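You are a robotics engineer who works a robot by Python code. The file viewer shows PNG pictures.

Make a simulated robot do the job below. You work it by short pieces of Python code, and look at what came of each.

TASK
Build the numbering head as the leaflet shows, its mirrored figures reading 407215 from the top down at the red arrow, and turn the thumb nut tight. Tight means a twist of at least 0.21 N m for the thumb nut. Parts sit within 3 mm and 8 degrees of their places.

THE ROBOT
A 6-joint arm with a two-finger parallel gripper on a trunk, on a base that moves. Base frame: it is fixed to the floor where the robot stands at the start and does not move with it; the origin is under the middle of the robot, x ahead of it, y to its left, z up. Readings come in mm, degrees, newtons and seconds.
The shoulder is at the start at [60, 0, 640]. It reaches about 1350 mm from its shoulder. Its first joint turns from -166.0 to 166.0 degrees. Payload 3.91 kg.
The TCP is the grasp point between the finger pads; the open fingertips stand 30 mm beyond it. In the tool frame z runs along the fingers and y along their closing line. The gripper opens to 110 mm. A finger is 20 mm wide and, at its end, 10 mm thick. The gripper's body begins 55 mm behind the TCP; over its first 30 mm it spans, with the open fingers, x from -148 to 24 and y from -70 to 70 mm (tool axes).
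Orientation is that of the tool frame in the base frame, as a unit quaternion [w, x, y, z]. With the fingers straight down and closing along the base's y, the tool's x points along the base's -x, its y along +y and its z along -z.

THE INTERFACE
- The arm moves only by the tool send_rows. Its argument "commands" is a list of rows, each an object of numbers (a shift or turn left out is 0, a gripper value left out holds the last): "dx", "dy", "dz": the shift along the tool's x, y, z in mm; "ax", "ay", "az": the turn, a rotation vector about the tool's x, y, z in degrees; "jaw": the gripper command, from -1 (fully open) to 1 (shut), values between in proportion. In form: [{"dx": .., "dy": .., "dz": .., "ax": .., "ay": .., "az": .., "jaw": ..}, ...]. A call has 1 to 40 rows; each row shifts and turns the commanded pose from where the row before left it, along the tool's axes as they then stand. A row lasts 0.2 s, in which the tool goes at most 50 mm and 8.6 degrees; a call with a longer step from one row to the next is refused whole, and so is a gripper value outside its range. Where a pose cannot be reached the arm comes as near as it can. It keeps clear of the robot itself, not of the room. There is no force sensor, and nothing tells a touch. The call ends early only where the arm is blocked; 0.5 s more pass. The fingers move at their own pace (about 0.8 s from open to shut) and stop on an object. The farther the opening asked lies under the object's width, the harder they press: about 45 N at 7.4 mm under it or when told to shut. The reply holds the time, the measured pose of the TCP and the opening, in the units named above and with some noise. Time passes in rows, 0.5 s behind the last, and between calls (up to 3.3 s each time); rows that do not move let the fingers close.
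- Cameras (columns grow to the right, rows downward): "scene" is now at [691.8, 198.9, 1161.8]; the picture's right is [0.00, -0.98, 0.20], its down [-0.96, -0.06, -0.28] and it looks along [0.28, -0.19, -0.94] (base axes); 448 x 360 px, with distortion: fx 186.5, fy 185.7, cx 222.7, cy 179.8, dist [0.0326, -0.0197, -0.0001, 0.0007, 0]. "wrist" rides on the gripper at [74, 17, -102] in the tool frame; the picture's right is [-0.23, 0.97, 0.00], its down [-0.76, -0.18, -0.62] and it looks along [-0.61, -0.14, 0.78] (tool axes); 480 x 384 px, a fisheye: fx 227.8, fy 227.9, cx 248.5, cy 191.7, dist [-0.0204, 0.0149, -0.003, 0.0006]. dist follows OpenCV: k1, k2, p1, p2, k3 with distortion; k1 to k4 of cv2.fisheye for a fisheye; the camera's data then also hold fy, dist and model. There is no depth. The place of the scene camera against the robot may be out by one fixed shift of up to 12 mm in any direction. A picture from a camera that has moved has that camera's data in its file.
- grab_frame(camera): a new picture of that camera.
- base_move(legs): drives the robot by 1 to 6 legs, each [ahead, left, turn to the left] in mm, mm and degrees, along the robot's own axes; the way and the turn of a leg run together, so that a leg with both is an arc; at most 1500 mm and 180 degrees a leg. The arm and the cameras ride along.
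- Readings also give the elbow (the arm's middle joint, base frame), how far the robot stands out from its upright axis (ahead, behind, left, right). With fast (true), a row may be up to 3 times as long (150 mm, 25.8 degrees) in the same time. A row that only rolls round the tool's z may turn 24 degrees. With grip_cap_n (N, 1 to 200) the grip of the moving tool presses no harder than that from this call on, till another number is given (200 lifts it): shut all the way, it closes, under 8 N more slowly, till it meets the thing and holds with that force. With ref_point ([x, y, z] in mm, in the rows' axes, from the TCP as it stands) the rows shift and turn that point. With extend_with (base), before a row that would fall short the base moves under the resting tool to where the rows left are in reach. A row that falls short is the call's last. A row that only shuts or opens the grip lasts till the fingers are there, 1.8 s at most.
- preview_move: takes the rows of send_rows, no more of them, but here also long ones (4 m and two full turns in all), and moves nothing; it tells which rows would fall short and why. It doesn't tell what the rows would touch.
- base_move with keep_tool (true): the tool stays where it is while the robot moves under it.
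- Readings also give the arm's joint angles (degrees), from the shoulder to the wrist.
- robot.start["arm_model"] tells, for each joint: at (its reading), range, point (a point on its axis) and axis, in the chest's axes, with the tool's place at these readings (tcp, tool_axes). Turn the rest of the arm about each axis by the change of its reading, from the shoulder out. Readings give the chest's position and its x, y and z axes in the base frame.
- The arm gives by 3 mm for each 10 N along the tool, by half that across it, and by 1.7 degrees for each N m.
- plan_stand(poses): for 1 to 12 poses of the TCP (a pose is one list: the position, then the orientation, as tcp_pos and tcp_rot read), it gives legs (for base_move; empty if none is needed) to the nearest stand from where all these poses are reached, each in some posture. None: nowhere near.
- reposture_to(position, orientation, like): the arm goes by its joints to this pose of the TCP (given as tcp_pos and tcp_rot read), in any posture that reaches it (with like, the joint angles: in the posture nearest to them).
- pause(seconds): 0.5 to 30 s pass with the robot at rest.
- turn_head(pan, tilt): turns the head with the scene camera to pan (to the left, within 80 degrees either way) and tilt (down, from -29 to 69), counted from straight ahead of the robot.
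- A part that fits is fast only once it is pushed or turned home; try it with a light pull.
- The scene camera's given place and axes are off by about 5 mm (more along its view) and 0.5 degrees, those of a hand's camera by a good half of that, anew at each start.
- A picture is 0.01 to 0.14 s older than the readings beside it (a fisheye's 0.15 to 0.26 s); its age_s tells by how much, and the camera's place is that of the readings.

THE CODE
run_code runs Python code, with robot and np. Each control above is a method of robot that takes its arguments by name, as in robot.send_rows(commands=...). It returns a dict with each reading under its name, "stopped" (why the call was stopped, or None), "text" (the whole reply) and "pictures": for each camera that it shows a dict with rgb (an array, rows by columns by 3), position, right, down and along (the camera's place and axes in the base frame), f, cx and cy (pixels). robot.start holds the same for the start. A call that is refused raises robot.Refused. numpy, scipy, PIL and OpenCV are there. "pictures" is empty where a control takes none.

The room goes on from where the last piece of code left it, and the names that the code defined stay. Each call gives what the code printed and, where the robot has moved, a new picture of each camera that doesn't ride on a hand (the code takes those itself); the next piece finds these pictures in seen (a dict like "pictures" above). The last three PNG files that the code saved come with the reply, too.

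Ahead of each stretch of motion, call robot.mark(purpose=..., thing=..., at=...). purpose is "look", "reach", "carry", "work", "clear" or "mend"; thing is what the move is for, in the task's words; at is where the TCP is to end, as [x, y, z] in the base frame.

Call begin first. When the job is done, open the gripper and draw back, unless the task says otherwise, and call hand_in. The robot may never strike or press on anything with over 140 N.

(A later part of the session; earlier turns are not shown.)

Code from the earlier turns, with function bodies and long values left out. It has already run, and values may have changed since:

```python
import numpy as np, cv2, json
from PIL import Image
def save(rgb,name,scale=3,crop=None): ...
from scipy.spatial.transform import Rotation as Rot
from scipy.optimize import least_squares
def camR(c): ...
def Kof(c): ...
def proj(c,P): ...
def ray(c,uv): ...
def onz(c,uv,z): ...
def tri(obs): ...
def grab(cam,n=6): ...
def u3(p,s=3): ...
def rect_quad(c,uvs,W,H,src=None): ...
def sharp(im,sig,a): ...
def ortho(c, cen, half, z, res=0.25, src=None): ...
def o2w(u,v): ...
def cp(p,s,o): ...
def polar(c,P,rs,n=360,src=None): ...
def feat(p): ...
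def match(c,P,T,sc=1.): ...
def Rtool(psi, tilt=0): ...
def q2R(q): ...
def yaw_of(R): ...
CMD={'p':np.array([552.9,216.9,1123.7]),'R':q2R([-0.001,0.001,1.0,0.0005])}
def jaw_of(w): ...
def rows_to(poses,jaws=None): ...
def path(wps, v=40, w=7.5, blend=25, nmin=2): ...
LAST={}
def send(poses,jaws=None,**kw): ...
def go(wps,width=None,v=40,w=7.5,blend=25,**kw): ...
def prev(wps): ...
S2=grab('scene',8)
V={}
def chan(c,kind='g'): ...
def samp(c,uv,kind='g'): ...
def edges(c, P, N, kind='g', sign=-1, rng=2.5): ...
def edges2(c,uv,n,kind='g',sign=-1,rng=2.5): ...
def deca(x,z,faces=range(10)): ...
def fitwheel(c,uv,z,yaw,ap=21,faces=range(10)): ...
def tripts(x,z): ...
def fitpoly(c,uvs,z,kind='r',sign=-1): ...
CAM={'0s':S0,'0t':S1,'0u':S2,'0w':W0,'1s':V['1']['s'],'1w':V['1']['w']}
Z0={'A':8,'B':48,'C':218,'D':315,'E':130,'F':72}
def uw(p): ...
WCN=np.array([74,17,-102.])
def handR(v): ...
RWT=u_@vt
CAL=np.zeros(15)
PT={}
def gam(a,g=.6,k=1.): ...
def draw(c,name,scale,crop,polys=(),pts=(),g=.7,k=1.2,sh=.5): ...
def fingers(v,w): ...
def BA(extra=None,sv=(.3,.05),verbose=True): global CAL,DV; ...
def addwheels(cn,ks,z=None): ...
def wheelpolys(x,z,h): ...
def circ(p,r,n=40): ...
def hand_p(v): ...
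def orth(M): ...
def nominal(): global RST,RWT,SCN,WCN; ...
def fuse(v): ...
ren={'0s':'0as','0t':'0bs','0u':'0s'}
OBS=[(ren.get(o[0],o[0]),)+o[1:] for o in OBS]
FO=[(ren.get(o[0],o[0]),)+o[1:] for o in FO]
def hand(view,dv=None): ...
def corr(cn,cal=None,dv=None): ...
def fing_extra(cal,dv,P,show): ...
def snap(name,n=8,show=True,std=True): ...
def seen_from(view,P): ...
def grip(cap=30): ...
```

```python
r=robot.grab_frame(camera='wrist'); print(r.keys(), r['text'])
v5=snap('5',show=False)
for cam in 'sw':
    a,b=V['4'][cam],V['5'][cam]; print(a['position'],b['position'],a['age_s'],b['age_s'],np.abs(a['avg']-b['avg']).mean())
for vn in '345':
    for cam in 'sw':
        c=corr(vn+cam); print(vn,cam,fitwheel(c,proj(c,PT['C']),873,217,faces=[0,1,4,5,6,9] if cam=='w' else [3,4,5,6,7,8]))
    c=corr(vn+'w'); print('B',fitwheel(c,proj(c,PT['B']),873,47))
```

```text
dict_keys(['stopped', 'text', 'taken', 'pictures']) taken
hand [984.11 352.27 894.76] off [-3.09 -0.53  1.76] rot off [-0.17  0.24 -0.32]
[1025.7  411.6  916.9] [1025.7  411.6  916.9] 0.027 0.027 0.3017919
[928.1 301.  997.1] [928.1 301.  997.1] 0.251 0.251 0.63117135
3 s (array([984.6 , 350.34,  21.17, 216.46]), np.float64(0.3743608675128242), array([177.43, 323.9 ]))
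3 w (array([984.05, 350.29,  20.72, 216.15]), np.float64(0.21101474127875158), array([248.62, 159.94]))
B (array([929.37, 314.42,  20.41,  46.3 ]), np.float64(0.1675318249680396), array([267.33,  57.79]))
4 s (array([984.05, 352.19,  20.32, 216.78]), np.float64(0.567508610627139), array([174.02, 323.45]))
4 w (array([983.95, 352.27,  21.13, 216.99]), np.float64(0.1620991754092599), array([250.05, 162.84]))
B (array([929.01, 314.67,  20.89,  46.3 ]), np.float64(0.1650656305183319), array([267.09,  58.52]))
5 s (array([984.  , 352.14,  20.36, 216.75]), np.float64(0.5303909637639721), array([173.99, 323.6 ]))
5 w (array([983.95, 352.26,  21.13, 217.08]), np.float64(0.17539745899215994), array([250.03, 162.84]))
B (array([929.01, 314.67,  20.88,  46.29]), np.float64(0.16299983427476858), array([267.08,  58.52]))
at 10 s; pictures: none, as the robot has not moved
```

```python
del V['5'],CAM['5s'],CAM['5w']
def go(wps,width=None,v=40,w=7.5,blend=25,settle=3,**kw):
    ps=path(wps,v,w,blend); ps=ps+[ps[-1]]*settle
    return send(ps,None if width is None else [jaw_of(width)]*len(ps),**kw)
robot.mark(purpose='carry',thing='first wheel (5)',at=[817,77,917])
r=go([((987.2,352.8,925),Rtool(54.8)),((885,185,1032),Rtool(68)),((818.5,77.5,1035),Rtool(72.5))],blend=28)
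v=snap('5')
```

```text
t 13.2 tcp [819.3, 77.2, 1037.2] err [ 0.8 -0.3  2.2] rot err [0.   0.   0.07] yaw 72.4 w 41.9 stopped None
hand [ 819.42   77.23 1037.1 ] off [ 0.92 -0.27  2.1 ] rot off [-0.09  0.06  0.  ]
at 13 s; pictures: scene, s.png, w.png
```

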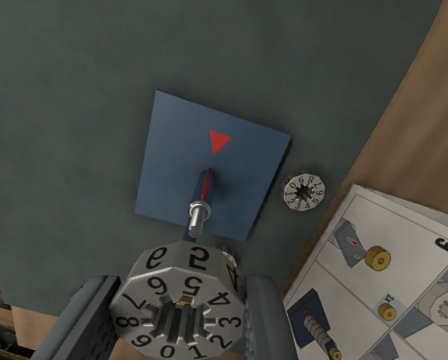

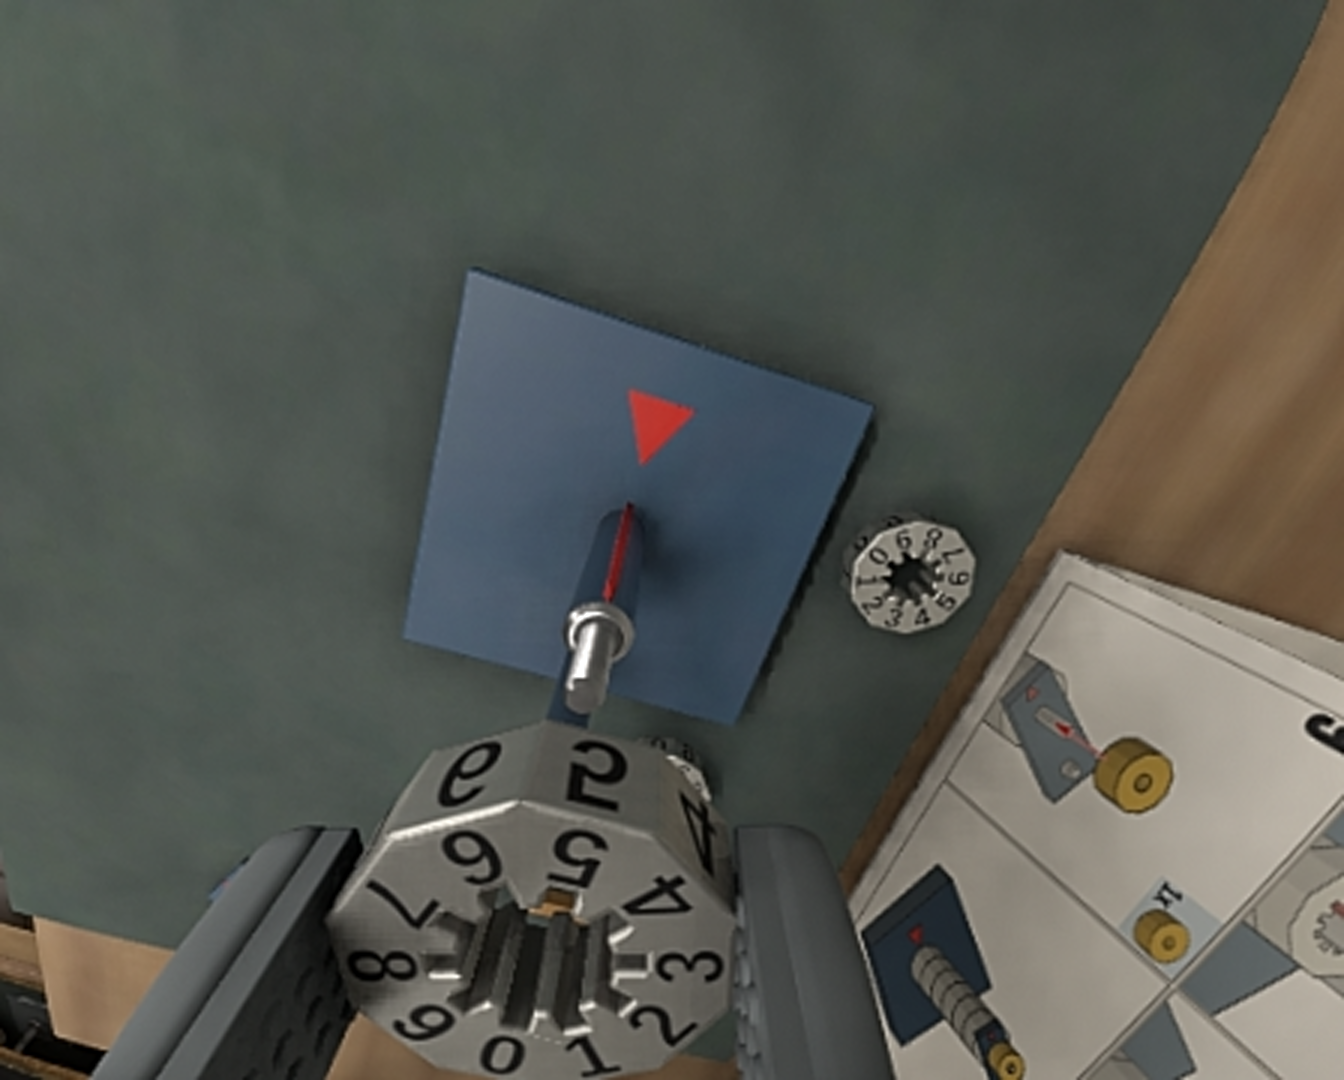

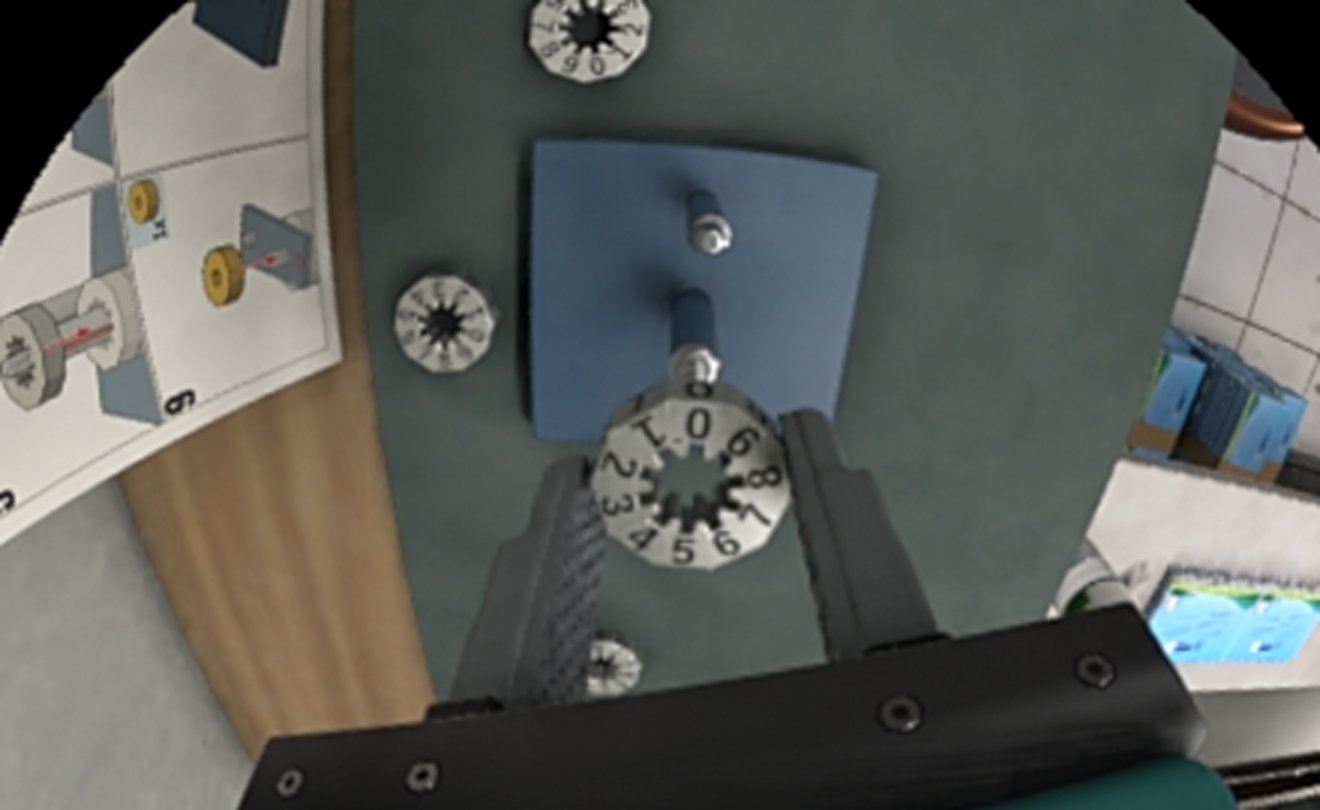

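```python
def addarrow(cn):
    c=corr(cn); u=proj(c,[PT[k] for k in('tip','a1','a2')]); p=fitpoly(c,u,PT['tip'][2]); p=fitpoly(c,p,PT['tip'][2]); print(cn,'arrow',(p-u).ravel())
    for k,q in zip(('tip','a1','a2'),p): OBS.append((cn,k,q,.25))
addwheels('5s','E'); addwheels('5w','E'); addarrow('5s'); addwheels('4w','B')
c=corr('5w'); x,e,p=fitwheel(c,proj(c,PT['F']),873.5,71,faces=[8,9,0,1,2,7]); print(x,e); OBS.append(('5w','F',p,.4))
ks=('cFL','cNL','cNR','cFR')
for cn in ('5s','5w'):
    c=corr(cn); u=proj(c,[PT[k] for k in ks]); p=fitpoly(c,u,877.5,'b'); print(cn,(p-u).ravel(),onz(c,p,877.5)[:,:2].ravel())
c=corr('5s'); po=[circ([*PT['sh'][:2],z],r) for z,r in((877.5,8),(947,8),(970,4))]
a=draw(c,None,10,(170,155,235,250),po)
c=corr('5w'); po+=[circ([*PT['p2'][:2],z],r) for z,r in((877.5,6),(947,6),(957,4))]
b=draw(c,None,10,(225,50,290,145),po)
Image.fromarray(np.hstack([a,b])).save('a.png')
a=draw(corr('5s'),None,10,(170,155,235,250),g=.9,k=1.1);b=draw(c,None,10,(225,50,290,145),g=.9,k=1.1)
Image.fromarray(np.hstack([a,b])).save('b.png')
```

```text
5s E [909.17  27.5   21.2  128.18] 0.13
5w E [909.33  27.8   21.36 128.59] 0.17
5s arrow [-1.1   0.56 -1.33  0.87 -0.97  1.06]
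4w B [928.99 314.54  20.7   46.31] 0.16
[791.92 -38.79  21.23  70.51] 0.10498423716570837
5s [-0.43  0.45 -0.21  0.52 -1.78  1.    0.65  0.37] [906.74  93.03 802.5  167.31 727.03  62.44 832.83 -12.4 ]
5w [-0.39 -0.33  0.36  0.25  1.63 -1.79 -0.9  -0.69] [907.33  92.6  802.57 168.2  726.71  61.83 832.64 -12.93]
at 13 s; pictures: a.png, b.png
```

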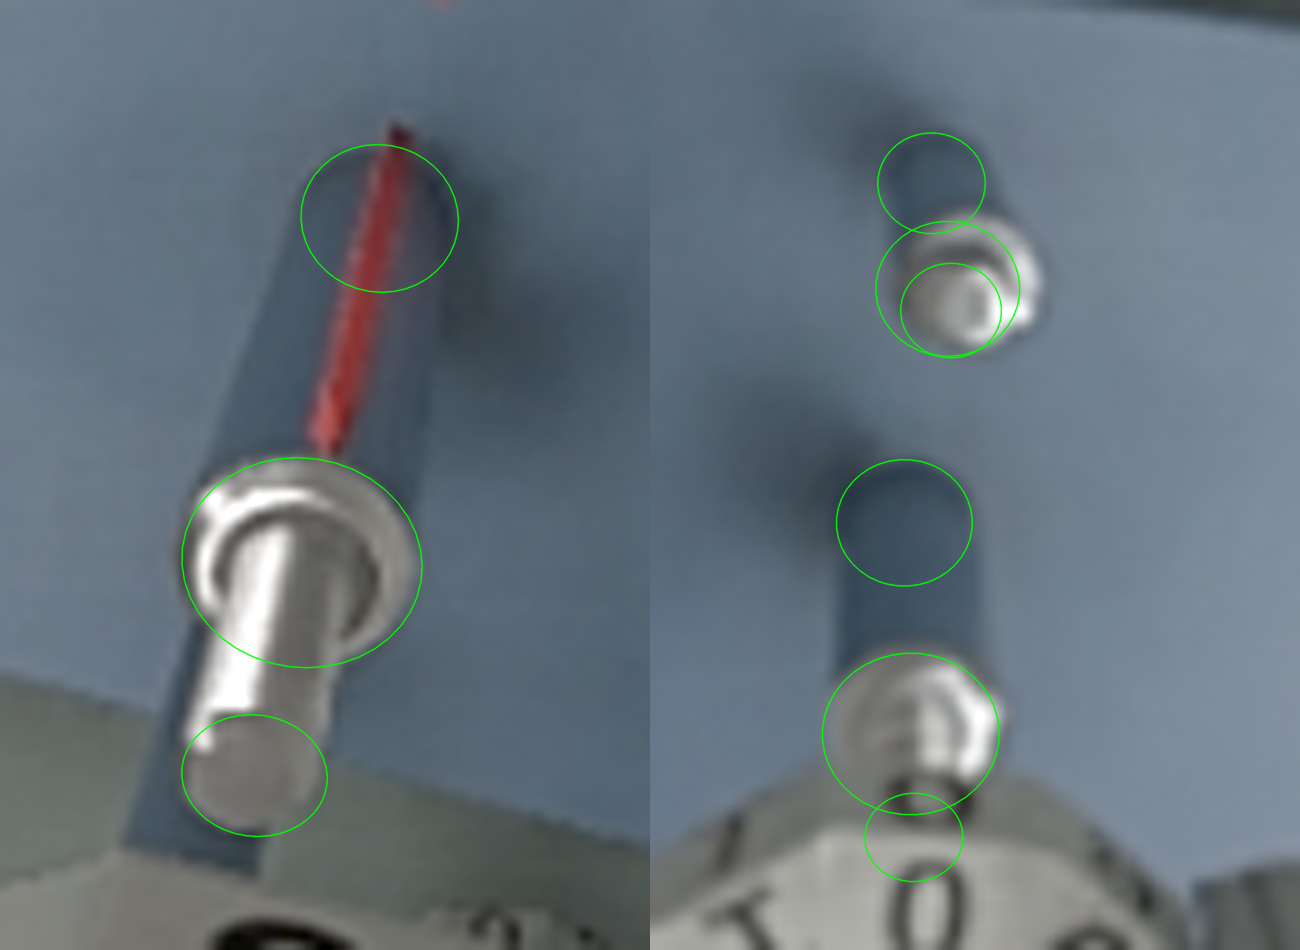

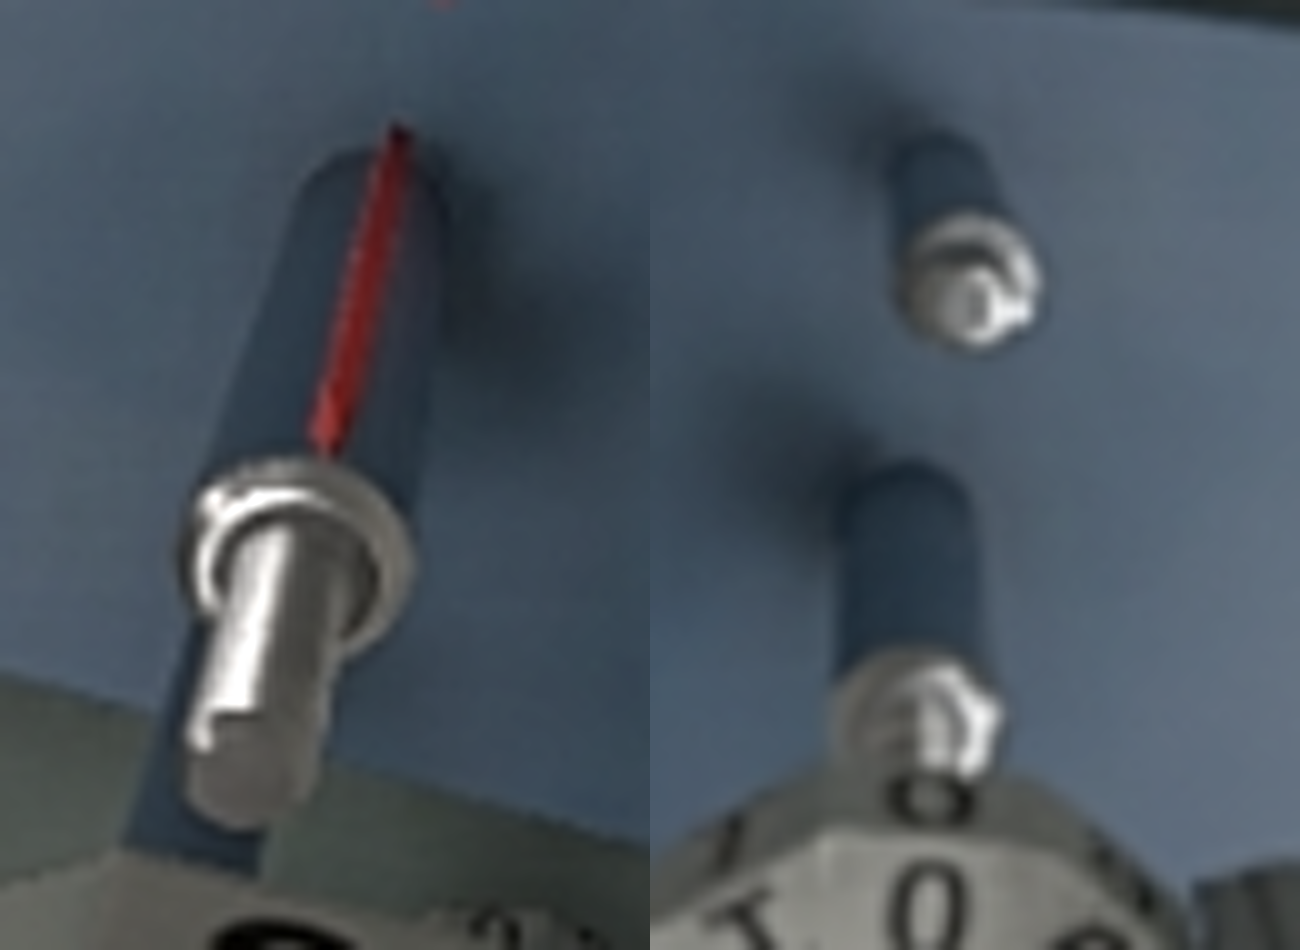

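```python
OBS+=[('5s','sh',cp((297,562),10,(170,155)),.3),('5s','stud',cp((254,770),10,(170,155)),.3),('5w','sh',cp((267,730),10,(225,50)),.3),('5w','p2',cp((315,305),10,(225,50)),.4)]
for cn in ('5s','5w'):
    c=corr(cn); u=proj(c,[PT[k] for k in ks]); p=fitpoly(c,u,877.5,'b')
    for k,q in zip(ks,p): OBS.append((cn,k,q,.7))
# the held wheel: outline fitted in the tool frame
def toolcam(c,p,R):
    F=R@np.diag([-1.,1,-1]); d=dict(c); d['position']=F.T@(c['position']-p); d['right'],d['down'],d['along']=(F.T@camR(c)).T; return d
def held(cn,z=-21.8,faces=None):
    # frame: x toward the head, y tool y, z up
    v=V[cn[:-1]]; c=toolcam(corr(cn),v['hp'],v['hR'])
    if faces is None: faces=[0,1,8,9,7,2] if cn[-1]=='s' else [0,1,3,4,5,6,8,9]
    return fitwheel(c,proj(c,[0,0,z]),z,18,faces=faces)
for cn in ('4s','4w','5s','5w'): print(cn,held(cn))
v=V['5']
ims=[]
for cn,crop,sc in (('5s',(100,230,260,360),5),('5w',(205,110,295,200),7)):
    c=toolcam(corr(cn),v['hp'],v['hR']); x=held(cn)[0]
    ims.append(draw(c,None,sc,crop,wheelpolys(x,-21.8,12)+[circ([x[0],x[1],-21.8],8.4),circ([x[0],x[1],-21.8],11.3)])[:630])
Image.fromarray(np.hstack(ims)).save('a.png')
```

```text
4s (array([-0.96,  0.56, 21.03, 17.14]), np.float64(0.5093537400343059), array([172.42, 325.29]))
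4w (array([-0.01,  0.01, 21.15, 18.09]), np.float64(0.2336134915289856), array([249.95, 162.83]))
5s (array([-0.65,  0.62, 20.97, 17.94]), np.float64(0.5854080933357049), array([177.46, 319.55]))
5w (array([ 0.07,  0.08, 21.03, 17.34]), np.float64(0.2522320746652619), array([250.08, 162.9 ]))
at 13 s; pictures: a.png
```

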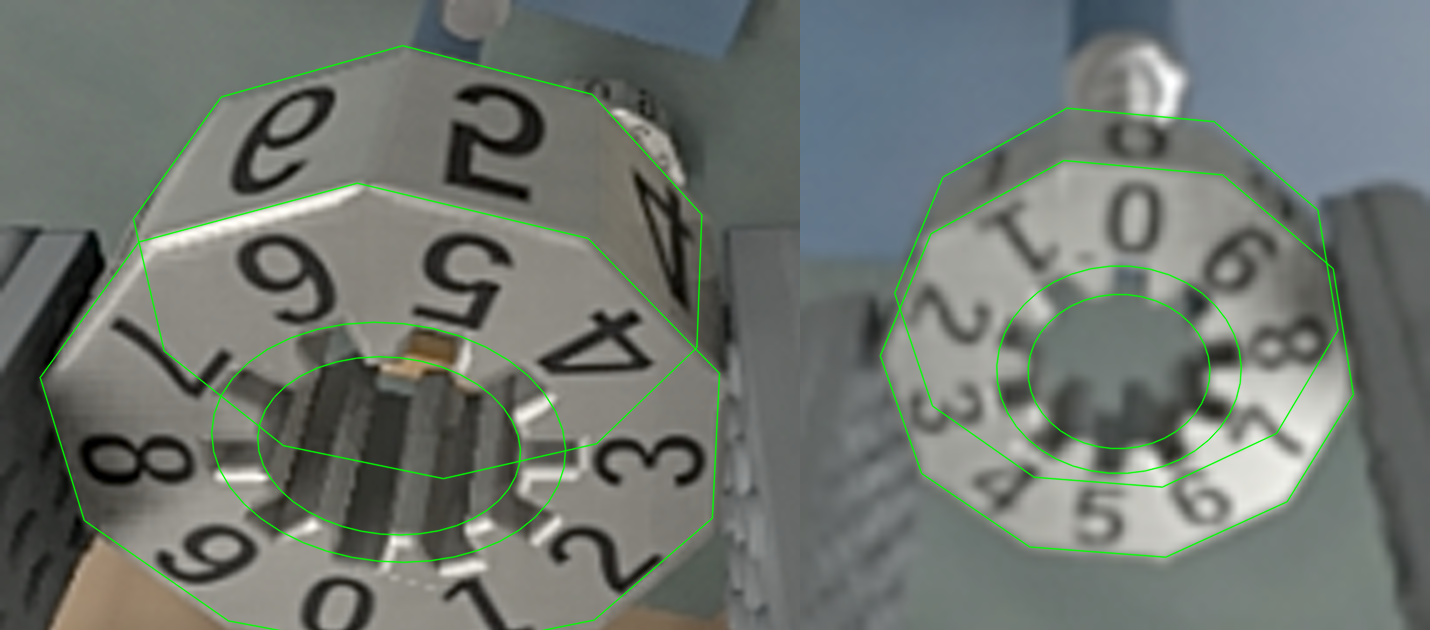

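```python
from scipy.optimize import minimize
gi=np.arange(-24,24.01,.25); GX,GY=np.meshgrid(gi,gi,indexing='ij'); GR=np.hypot(GX,GY)
GA=np.arctan2(GY,GX); GAP=GR*np.cos((GA+np.pi/10)%(np.pi/5)-np.pi/10)
MASK=(GR>12.0)&(GAP<19.6)
def wimg(c,x,z):
    cx,cy,s,yaw=x; a=np.radians(yaw)
    P=np.c_[cx+s*(GX*np.cos(a)-GY*np.sin(a)).ravel(),cy+s*(GX*np.sin(a)+GY*np.cos(a)).ravel(),np.full(GX.size,z)]
    uv=proj(c,P); H,W=c['avg'].shape[:2]
    ok=((uv[:,0]>1)&(uv[:,0]<W-2)&(uv[:,1]>1)&(uv[:,1]<H-2)).reshape(GX.shape)
    return samp(c,uv).reshape(GX.shape),ok
def wfeat(g,m,sig):
    m=m.astype(np.float32); g=np.log(np.maximum(g,1)+10).astype(np.float32)
    nb=lambda s:cv2.GaussianBlur(g*m,(0,0),s)/np.maximum(cv2.GaussianBlur(m,(0,0),s),1e-3)
    return nb(sig)-nb(9)
c=corr('4w'); xb,_,_=fitwheel(c,proj(c,PT['B']),873,46.3); TW,_=wimg(c,[xb[0],xb[1],1,xb[3]],873); print(xb)
def fitdig(c,x0,z,mask=None,sig=1.5):
    x=np.array([x0[0],x0[1],1,x0[-1]],float); m=MASK&wimg(c,x,z)[1]
    if mask is not None: m=m&mask
    for sg in (4,sig):
        t=wfeat(TW,m,sg)[m]; t=(t-t.mean())/t.std()
        def f(x):
            a=wfeat(wimg(c,x,z)[0],m,sg)[m]; return (a-a.mean())/a.std()-t
        def jac(x):
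            return np.stack([(f(x+d)-f(x-d))/(2*d.sum()) for d in np.diag([.05,.05,.003,.2])],1)
        r=least_squares(f,x,jac,x_scale=[1,1,.06,4],max_nfev=15,ftol=1e-5); x=r.x
    return x,round(1-np.mean(r.fun**2)/2,3),proj(c,[x[0],x[1],z])[0]
def tcam(cn): v=V[cn[:-1]]; return toolcam(corr(cn),v['hp'],v['hR'])
for cn in ('4s','4w','5s','5w'): print(cn,fitdig(tcam(cn),[0,0,162],-21.8))
for cn,k in (('2s','B'),('2s','C'),('2w','B'),('2w','C'),('1s','B'),('1s','D'),('5s','E'),('5w','E')):
    c=corr(cn); print(cn,k,fitdig(c,[*PT[k][:2],Z0[k]-1.3],873.5),fitwheel(c,proj(c,PT[k]),873.5,Z0[k])[0])
```

```text
[929.01 314.67  20.88  46.3 ]
4s (array([ -1.63,   0.25,   1.02, 161.33]), np.float32(0.956), array([173.56, 326.65]))
4w (array([  0.28,  -0.29,   1.  , 161.32]), np.float32(0.928), array([249.61, 163.29]))
5s (array([ -1.63,   0.27,   1.02, 161.32]), np.float32(0.958), array([178.82, 321.61]))
5w (array([  0.26,  -0.38,   1.01, 161.3 ]), np.float32(0.912), array([249.46, 163.28]))
2s B (array([928.53, 313.83,   1.01,  46.35]), np.float32(0.968), array([157.57, 322.41])) [928.89 314.2   21.03  46.59]
2s C (array([985.03, 350.85,   1.  , 216.51]), np.float32(0.975), array([194.61, 241.59])) [984.99 351.13  20.89 216.93]
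2w B (array([930.4 , 315.24,   0.99,  46.64]), np.float32(0.98), array([265.16,  57.03])) [930.41 315.24  20.88  47.07]
2w C (array([986.29, 352.24,   1.  , 216.65]), np.float32(0.895), array([248.43, 139.83])) [985.89 352.17  21.11 217.1 ]
1s B (array([928.54, 314.48,   1.  ,  46.26]), np.float32(0.986), array([203.95,  66.78])) [928.46 314.37  20.84  46.38]
1s D (array([965.89, 229.82,   1.  , 312.89]), np.float32(0.965), array([301.52,  98.01])) [965.64 229.79  21.02 313.29]
5s E (array([909.31,  27.14,   1.  , 128.25]), np.float32(0.929), array([303.73, 192.83])) [909.15  27.54  21.19 128.19]
5w E (array([909.58,  27.58,   0.99, 127.86]), np.float32(0.708), array([166.81, 107.85])) [909.3   27.8   21.36 128.62]
at 13 s; pictures: none, as the robot has not moved
```

```python
YAW={'A':6.4,'B':46.3,'C':216.6,'D':312.9,'E':128.2,'F':70.5}
def digobs(cn,k,sg=.12):
    global OBS
    x,q,p=fitdig(corr(cn),[*PT[k][:2],YAW[k]],PT[k][2]); print(cn,k,x,q)
    if q>.88: OBS=[o for o in OBS if not(o[0]==cn and o[1]==k)]+[(cn,k,p,sg)]
    return x
for cn,k in (('2s','B'),('2s','C'),('2w','B'),('2w','C'),('2w','D'),('1s','A'),('1s','B'),('1s','D'),('5s','E'),('4w','B')): digobs(cn,k)
HO=[(cn,'held1',fitdig(tcam(cn),[0,0,161.3],-21)[2],.15) for cn in ('4s','4w','5s','5w')]
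PT['held1']=np.array([0,0,21.])
STALE={'1w':2.,'2w':2.,'1s':.7,'2s':.7}
def BA(sv=(.3,.06),verbose=True):
    global CAL,DV
    names=sorted({o[1] for o in OBS}); vs=sorted({o[0][:-1] for o in OBS+HO}); st=list(STALE)
    for n in names:
        if n not in PT:
            ob=[(corr(o[0],CAL),o[2]) for o in OBS if o[1]==n]
            PT[n]=tri(ob)[0] if len(ob)>1 else onz(ob[0][0],ob[0][1],868)[0]
    hn=sorted({o[1] for o in HO}); names=names+['fing']+hn
    pri=np.r_[[10]*3,4,4,6,[.6]*3,[3]*3,[.35]*3]
    by={}
    for o in OBS: by.setdefault(o[0],[]).append(o)
    n1=15+6*len(vs); n2=n1+6*len(st)
    def f(x,show=False):
        cal=x[:15]; dv=dict(zip(vs,x[15:n1].reshape(-1,6))); ds=dict(zip(st,x[n1:n2].reshape(-1,6))); P=dict(zip(names,x[n2:].reshape(-1,3)))
        out=[cal/pri]+[d/np.repeat(sv,3) for d in dv.values()]+[ds[k]/np.repeat([STALE[k],STALE[k]*.1],3) for k in st]
        for cn,os_ in by.items():
            c=corr(cn,cal,dv[cn[:-1]]+ds.get(cn,0)); e=proj(c,[P[o[1]] for o in os_])-np.array([o[2] for o in os_])
            out.append((e/np.array([o[3] for o in os_])[:,None]).ravel())
            if show: print(cn,' '.join('%s(%.1f,%.1f)'%(o[1],*q) for o,q in zip(os_,e)))
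        for cn,k,uv,sg in HO:
            v=V[cn[:-1]]; e=proj(corr(cn,cal),v['hp']+v['hR']@P[k])[0]-uv; out.append(e/sg)
            if show: print(cn,k,e)
        out.append([P[k][1]/.1 for k in hn])
        for grp in (list('ABCDEF'),['tip','a1','a2','cFL','cNL','cNR','cFR']):
            z=np.array([P[k][2] for k in grp if k in P]); out.append((z-z.mean())/.3)
        out.append((P['stud'][:2]-P['sh'][:2])/.15)
        out.append(fing_extra(cal,dv,P,False))
        return np.concatenate(out)
    x0=np.r_[CAL,np.zeros(n2-15),np.concatenate([PT[n] for n in names])]
    r=least_squares(f,x0,loss='soft_l1',f_scale=2.,x_scale='jac',max_nfev=25); x=r.x
    sd=np.sqrt(np.diag(np.linalg.pinv(r.jac.T@r.jac)))
    CAL=x[:15]; DV=dict(zip(vs,x[15:n1].reshape(-1,6)))
    if verbose: f(x,True)
    print('cost',r.cost,'cal',CAL,'\nsd',sd[:15]); print(DV); print(x[n1:n2].reshape(-1,6))
    for n,p,s in zip(names,x[n2:].reshape(-1,3),sd[n2:].reshape(-1,3)):
        PT[n]=p
        if verbose: print(n,p,s)
BA()
print(seen_from('5',PT['sh']))
```

```text
2s B [929.35 314.48   1.    46.35] 0.968
2s C [985.43 351.24   1.   216.51] 0.975
2w B [930.39 315.17   0.99  46.64] 0.98
2w C [986.05 352.01   1.   216.65] 0.895
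2w D [968.12 231.36   0.99 313.13] 0.969
1s A [783.75 354.91   1.     6.06] 0.936
1s B [928.48 314.37   0.99  46.26] 0.986
1s D [965.92 229.79   1.   312.89] 0.965
5s E [909.33  27.1    1.   128.25] 0.929
4w B [928.99 314.54   0.99  46.3 ] 1.0
0as A(0.0,0.1) B(0.0,0.0) C(-0.0,-0.1) D(0.0,-0.0) E(0.1,0.0) F(-0.1,0.1) tip(-0.4,0.0) a1(0.1,0.0) a2(0.2,0.1) cFL(-0.7,-0.4) cNL(-0.8,-0.1) cNR(0.1,0.3) stud(-0.1,0.4) sh(0.4,-1.3) p2(0.1,0.3) nut(-0.1,-0.0) h1(-0.1,-0.1) h2(-0.1,-0.2) leafBL(-0.2,-0.4) leafBR(-0.0,0.1)
0bs E(0.2,0.0) F(0.0,-0.0) tip(-0.0,0.0) a1(-0.1,-0.0) a2(-0.1,-0.1) cFL(-0.1,-0.6) cNR(-0.2,0.7) cFR(0.1,0.4) stud(-0.2,0.2) sh(-0.0,-0.4) p2(-0.0,0.1) nut(0.4,0.2) leafBL(0.1,0.3) leafBR(-0.4,-0.1) leafTR(0.1,-0.0)
0w A(0.1,0.0) a1(0.2,0.1) a2(-0.5,-0.3) cNL(0.4,0.0) cNR(-0.8,0.2) nut(0.3,-0.1) h1(0.1,0.1) h2(0.2,-0.0) leafBR(-0.4,0.2) leafTR(0.1,-0.1) matNR(0.4,-0.2)
1s E(0.0,0.0) tip(0.0,0.0) a1(-0.1,-0.0) a2(-0.0,-0.0) cFL(-0.1,0.3) cNL(-0.2,0.3) cFR(0.2,-0.2) sh(-0.1,-0.8) leafBL(-0.0,-0.0) A(0.0,0.0) B(0.0,0.0) D(-0.0,-0.0)
1w A(-0.0,0.0) B(0.1,-0.1) C(-0.0,0.0) E(-0.0,-0.1) tip(0.1,-0.1) a1(0.1,-0.3) a2(0.0,0.1) cFL(-1.4,0.7) cNL(-0.8,0.5) cFR(-1.0,1.7) stud(0.0,0.4) sh(0.3,0.2) leafBL(0.0,-0.1)
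0s h1(0.1,0.3) h2(0.2,0.3) matNR(0.3,0.0)
5w E(-0.0,0.1) F(-0.1,-0.1) sh(-0.3,-0.0) p2(-0.0,0.1) cFL(0.7,0.1) cNL(0.1,-0.2) cNR(-0.3,1.1) cFR(0.8,0.4)
5s tip(0.1,0.2) a1(0.2,0.1) a2(0.0,-0.1) sh(-0.0,0.1) stud(-0.2,-0.0) cFL(-0.2,0.4) cNL(-0.2,0.2) cNR(0.5,0.2) cFR(-0.6,0.4) E(-0.0,-0.1)
2s B(0.0,0.0) C(-0.0,-0.0)
2w B(0.0,0.1) C(0.0,-0.0) D(-0.0,-0.0)
4w B(-0.0,-0.0)
4s held1 [-0.02  0.05]
4w held1 [-0.02 -0.01]
5s held1 [ 0.03 -0.05]
5w held1 [ 0.13 -0.01]
cost 53.369801989286685 cal [ 4.42 -9.21  0.45  7.01  0.75  3.56 -0.24  0.14  0.17  1.34  0.4  -0.95 -0.36 -0.02  0.02] 
sd [0.13 0.15 0.71 0.21 0.32 0.52 0.08 0.07 0.06 0.33 0.23 0.66 0.1  0.07 0.09]
{'0': array([-0.09,  0.06,  0.11,  0.01,  0.01, -0.01]), '0a': array([-0.11, -0.11, -0.07,  0.01, -0.01, -0.05]), '0b': array([ 0.02,  0.06,  0.15, -0.01, -0.04,  0.  ]), '1': array([ 0.03,  0.01, -0.11, -0.03,  0.  ,  0.02]), '2': array([-0.05,  0.02,  0.01, -0.01,  0.01, -0.01]), '4': array([-0.05, -0.18, -0.02, -0.  , -0.  ,  0.01]), '5': array([ 0.27,  0.13, -0.07,  0.03, -0.03,  0.03])}
[[ 0.95  1.14 -0.74 -0.08  0.04  0.03]
 [-1.3  -0.99  0.52 -0.1   0.05 -0.24]
 [ 0.07 -0.08 -0.51 -0.03 -0.    0.02]
 [-0.11  0.25  0.01  0.    0.    0.01]]
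A [784.64 354.4  873.69] [0.3  0.34 0.69]
B [928.92 314.45 873.71] [0.26 0.27 0.69]
C [984.98 351.24 873.54] [0.33 0.32 0.72]
D [966.43 230.11 873.55] [0.32 0.28 0.72]
E [910.07  28.06 873.55] [0.41 0.39 0.69]
F [792.64 -38.81 873.68] [0.44 0.53 0.73]
a1 [853.66 108.72 877.81] [0.34 0.32 0.71]
a2 [835.6  121.73 877.9 ] [0.32 0.31 0.71]
cFL [907.13  93.44 877.65] [0.54 0.5  0.75]
cFR [832.82 -11.84 877.69] [0.62 0.71 0.75]
cNL [802.76 167.79 877.72] [0.47 0.46 0.74]
cNR [728.44  62.73 877.77] [0.58 0.55 0.74]
h1 [594.73 -51.37 866.9 ] [0.85 2.39 2.73]
h2 [613.67 -88.76 867.07] [0.82 2.91 2.92]
leafBL [973.09  10.22 853.98] [1.09 1.35 1.64]
leafBR [ 729.28 -328.02  857.31] [1.38 6.39 4.07]
leafTR [ 851.65 -417.1  1116.12] [4.04 9.95 2.27]
matNR [461.88 -21.66 865.27] [1.63 2.96 3.7 ]
nut [ 716.68 -176.09  875.66] [1.04 3.67 3.22]
p2 [793.59  43.21 957.83] [0.44 0.41 1.14]
sh [818.07  77.45 946.12] [0.31 0.31 0.67]
stud [818.17  77.41 968.98] [0.32 0.33 0.69]
tip [831.57  97.01 877.84] [0.34 0.34 0.71]
fing [ 9.28  0.92 30.03] [0.1  0.14 0.49]
held1 [ 0.32 -0.05 20.96] [0.18 0.08 0.51]
[817.76  77.28 946.19]
at 13 s; pictures: none, as the robot has not moved
```

```python
r=go([((817.1,77.9,984.5),Rtool(72.9))],v=25)
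v=snap('6')
def postpolys():
    return [circ([*PT['sh'][:2],z],r) for z,r in((877.7,8),(946.1,8),(969,3.8))]+[np.array([PT[k] for k in('tip','a1','a2','tip')])]
a=draw(corr('6s'),None,5,(110,170,270,360),postpolys()); b=draw(corr('6w'),None,7,(205,70,295,206),postpolys())
Image.fromarray(np.hstack([a,b[:950]])).save('a.png')
```

```text
t 14.7 tcp [817.2, 77.2, 987.1] err [ 0.1 -0.7  2.6] rot err [ 0.    0.   -0.27] yaw 73.2 w 41.9 stopped None
hand [817.03  77.61 987.14] off [-0.07 -0.29  2.64] rot off [-0.09  0.07 -0.17]
at 15 s; pictures: scene, s.png, w.png, a.png
```

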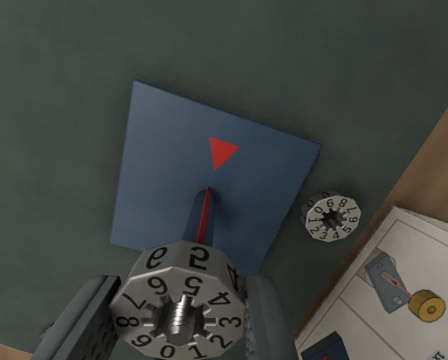

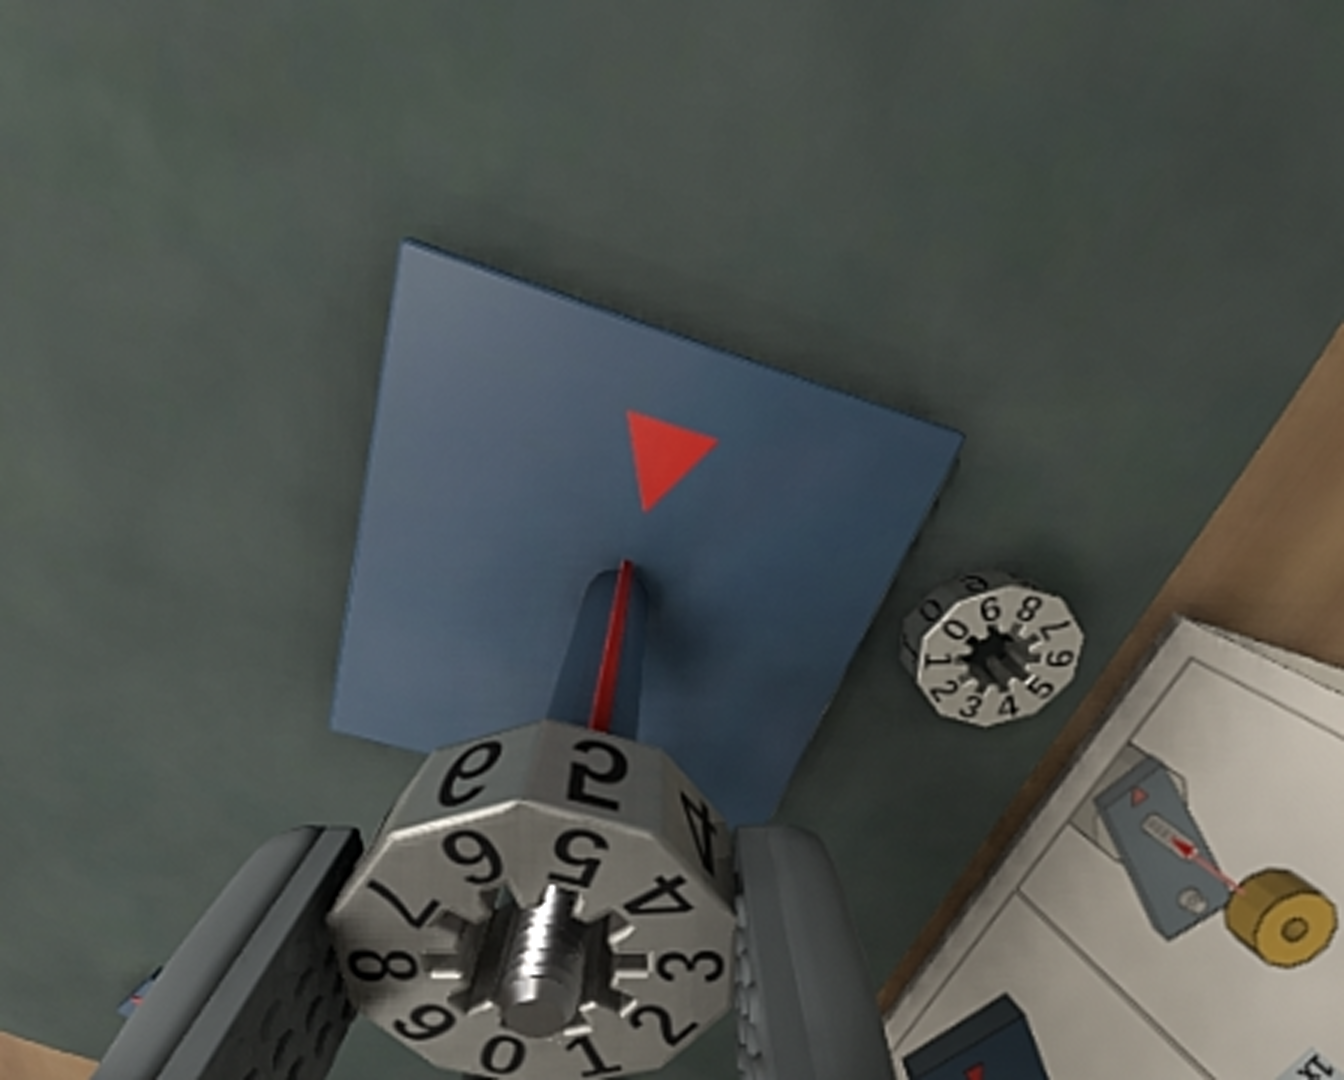

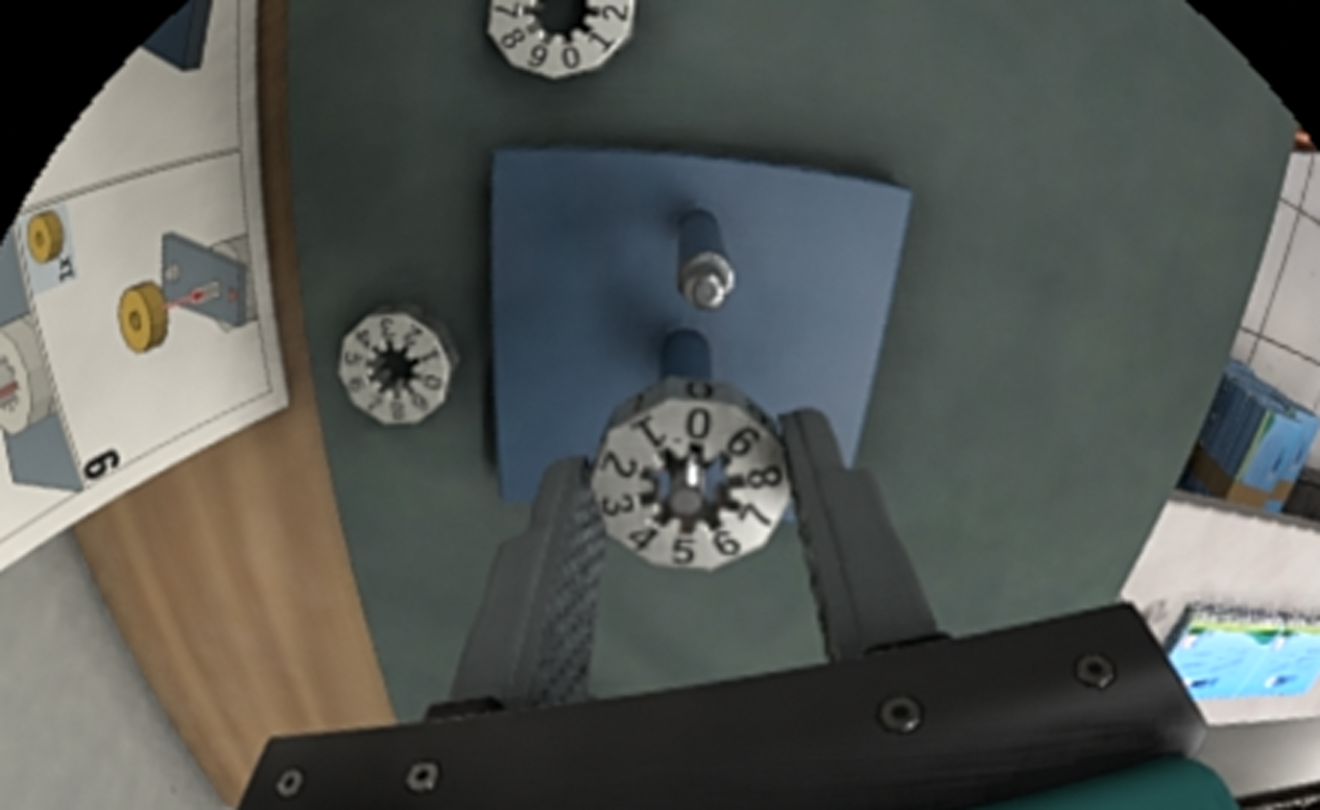

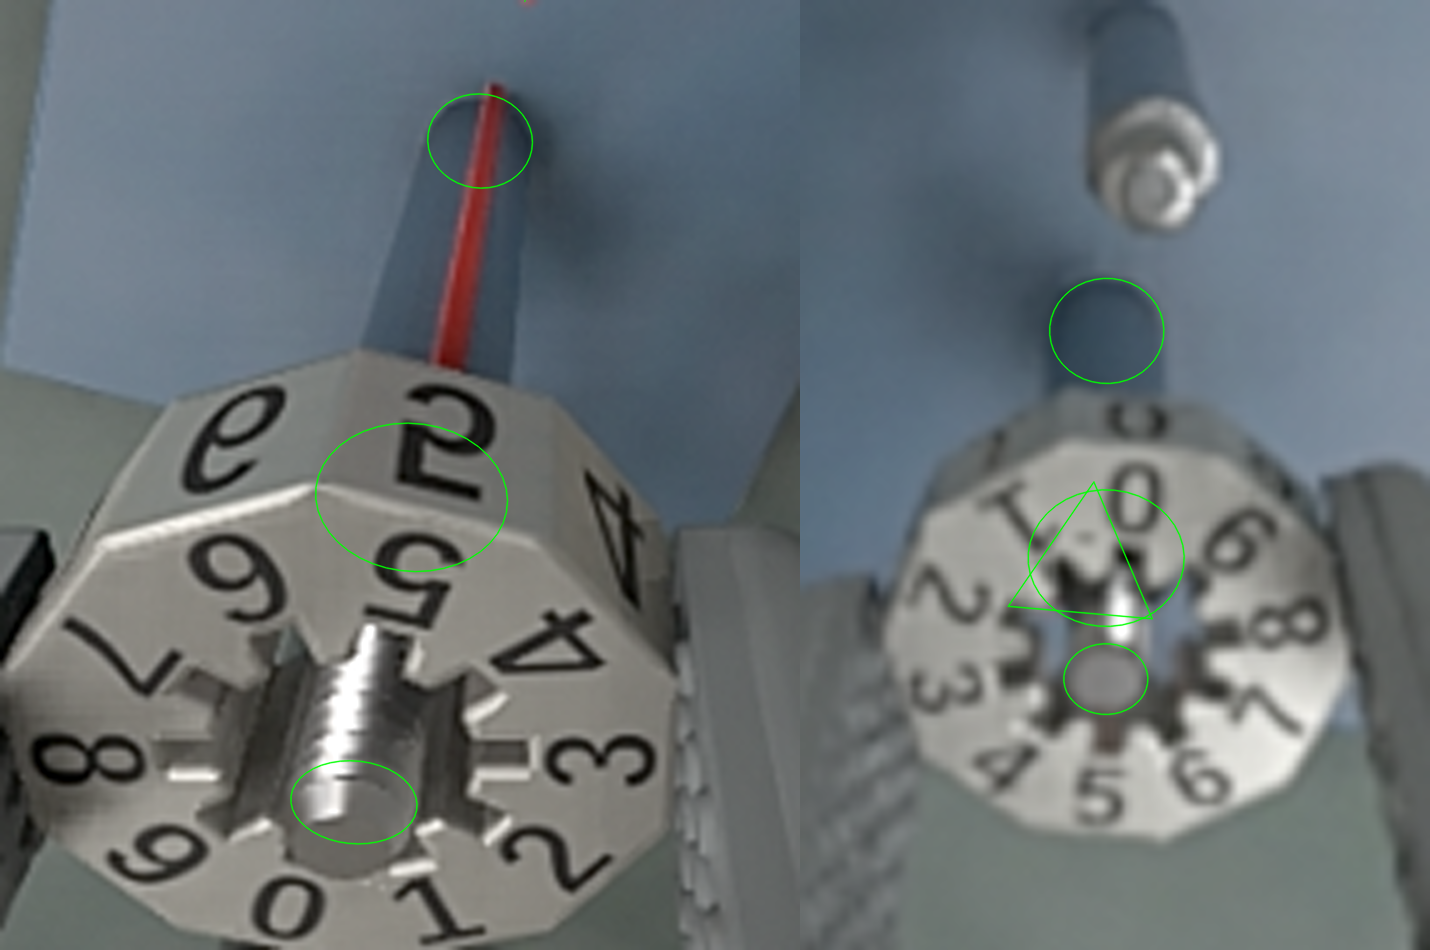

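```python
a=draw(corr('6s'),None,14,(150,295,205,355),g=.9,k=1.3); b=draw(corr('6w'),None,28,(234,150,264,180),g=.9,k=1.3)
Image.fromarray(np.hstack([a,b])).save('a.png')
P,e=tri([(tcam('6s'),cp((348,838),5,(110,170))),(tcam('6w'),cp((304,677),7,(205,70)))]); print(P,e)
o=[(tcam(cn),fitdig(tcam(cn),[0,0,161.3],-21,mask=(np.abs(GY)>6)|(GX<0))[2]) for cn in ('6s','6w')]; print(tri(o))
c=corr('6s'); u=proj(c,[PT[k] for k in('tip','a1','a2')]); p=fitpoly(c,u,877.85); print(onz(c,p,877.85)-[PT[k] for k in('tip','a1','a2')])
print(fitdig(c,[*PT['E'][:2],128.2],873.6),PT['E'])
```

```text
[ -0.87  -0.93 -16.85] [array([0.1, 0. ]), array([ 0., -0.])]
(array([ -0.33,  -0.08, -20.93]), [array([0.1, 0. ]), array([ 0.1, -0. ])])
[[-0.41 -0.74  0.01]
 [-0.53 -0.64  0.04]
 [-0.58 -0.83 -0.05]]
(array([910.25,  26.54,   1.  , 128.31]), np.float32(0.971), array([332.47, 219.57])) [910.07  28.06 873.55]
at 15 s; pictures: a.png
```

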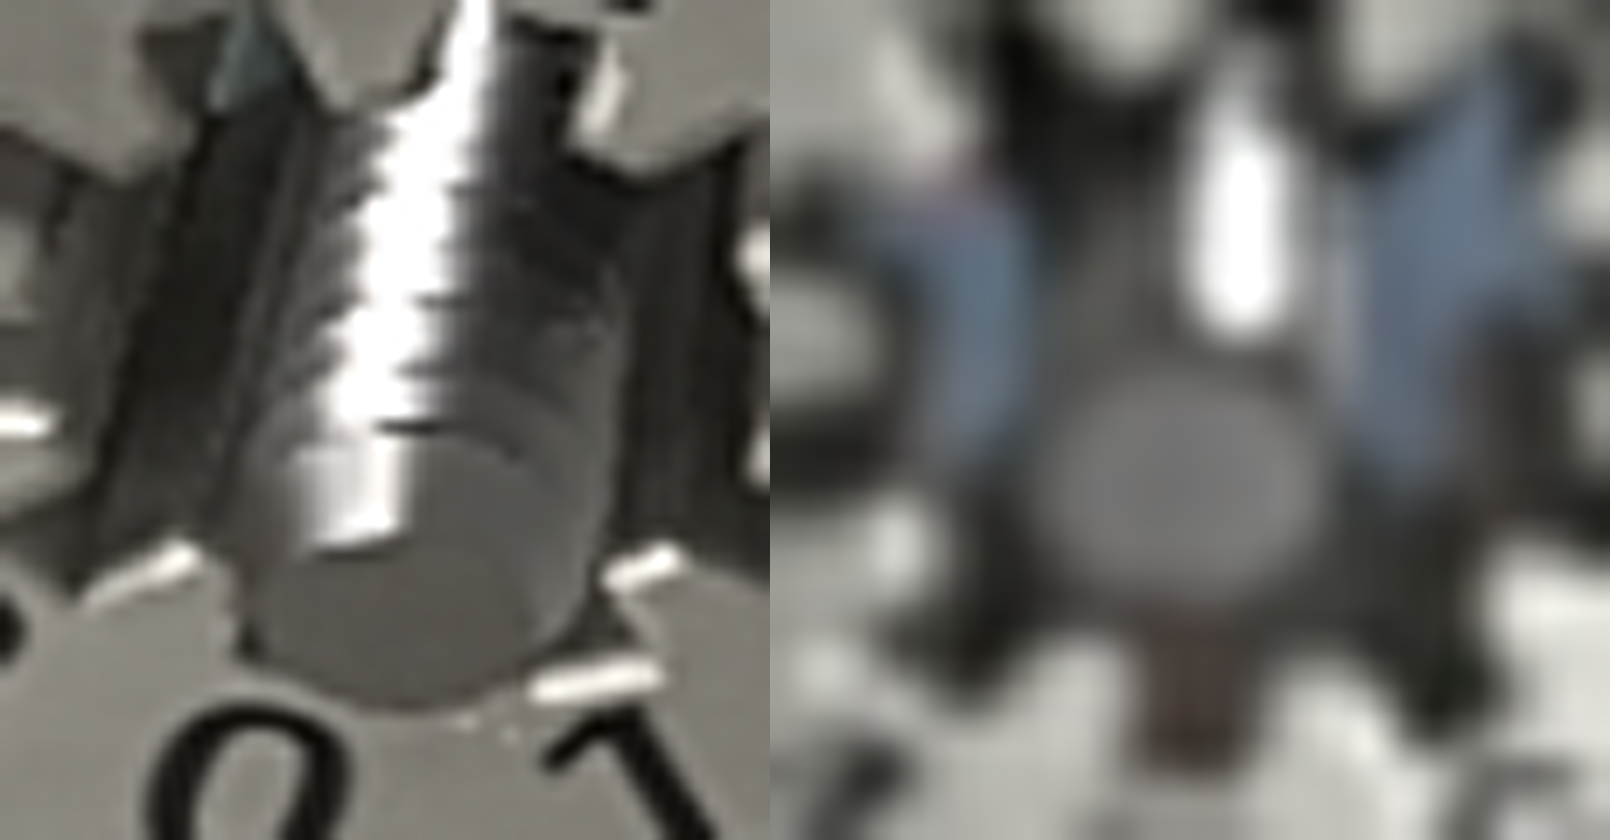

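```python
o=[('6s',cp((393,628),14,(150,295))),('6w',cp((415,482),28,(234,150)))]
P,e=tri([(tcam(cn),uv) for cn,uv in o]); print(P,e)
OBS=[x for x in OBS if not(x[1]=='stud' and x[0]=='5s')]
OBS+=[(cn,'stud',uv,.25) for cn,uv in o]
addarrow('6s'); digobs('6s','E'); addwheels('6w','E')
BA(verbose=False); print({k:PT[k] for k in('sh','stud','tip','p2','E','F','held1')}); print(seen_from('6',PT['sh']),V['6']['hp'])
v=V['6']; print('wheel',v['hp']+v['hR']@PT['held1'])
```

```text
[ -0.85  -0.65 -16.27] [array([0.3, 0. ]), array([ 0.1, -0. ])]
6s arrow [-0.26  1.12 -0.48  1.14 -0.41  1.44]
6s E [910.27  26.5    1.01 128.31] 0.971
6w E [910.15  27.67  21.34 128.78] 0.13
cost 60.26828392970319 cal [ 4.38 -9.18  0.54  7.09  0.71  3.66 -0.25  0.12  0.18  1.4   0.42 -1.23 -0.37 -0.02  0.04] 
sd [0.13 0.15 0.7  0.2  0.32 0.51 0.08 0.07 0.05 0.31 0.22 0.63 0.09 0.07 0.08]
{'0': array([-0.1 ,  0.02,  0.1 ,  0.01,  0.01, -0.01]), '0a': array([-0.2 , -0.15,  0.07,  0.  , -0.02, -0.06]), '0b': array([-0.03,  0.01,  0.18, -0.03, -0.04, -0.01]), '1': array([ 0.02, -0.  , -0.06, -0.04, -0.01,  0.02]), '2': array([-0.06, -0.01,  0.06, -0.01,  0.01, -0.01]), '4': array([-0.05, -0.3 , -0.03, -0.  , -0.  ,  0.01]), '5': array([ 0.15,  0.02,  0.13,  0.02, -0.03,  0.04]), '6': array([ 0.29,  0.48, -0.64,  0.02,  0.02, -0.01])}
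[[ 0.91  1.02 -0.74 -0.08  0.04  0.02]
 [-1.29 -1.11  0.54 -0.1   0.05 -0.25]
 [ 0.   -0.13 -0.22 -0.04 -0.01  0.02]
 [-0.18  0.08  0.26 -0.    0.01  0.01]]
{'sh': array([817.78,  77.34, 946.34]), 'stud': array([817.72,  77.28, 970.31]), 'tip': array([831.47,  96.98, 878.21]), 'p2': array([793.46,  43.12, 958.06]), 'E': array([909.87,  28.  , 874.  ]), 'F': array([792.51, -38.8 , 874.01]), 'held1': array([ 0.21, -0.07, 20.92])}
[817.5   76.85 946.98] [817.03  77.61 987.14]
wheel [817.    77.37 966.21]
at 15 s; pictures: none, as the robot has not moved
```

```python
r=go([((817.6,77.25,980),Rtool(72.8)),((817.7,77.25,969),Rtool(72.8))],v=7,blend=0,settle=0)
ez=r['tcp_pos'][2]-CMD['p'][2]
if ez<4.2:
    r=go([((818.0,77.4,916.5),Rtool(72.8))],v=14)
v=snap('7')
for cn in ('7s','7w'): print(fitdig(tcam(cn),[0,0,161.3],-21,mask=(GX<3)|(np.abs(GY)>9)))
```

```text
t 16.4 tcp [817.4, 77.8, 971.1] err [-0.3   0.55  2.1 ] rot err [ 0.09  0.07 -0.21] yaw 73.0 w 41.9 stopped None
t 18.4 tcp [817.7, 77.9, 919.1] err [-0.3  0.5  2.6] rot err [ 0.09  0.07 -0.37] yaw 73.2 w 41.9 stopped None
hand [817.6   77.69 919.17] off [-0.4   0.29  2.67] rot off [-0.06  0.13 -0.27]
(array([ -0.37,  -0.04,   1.  , 161.4 ]), np.float32(0.929), array([179.04, 321.55]))
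(array([ -0.14,  -0.14,   0.99, 161.49]), np.float32(0.584), array([249.47, 163.33]))
at 18 s; pictures: scene, s.png, w.png
```

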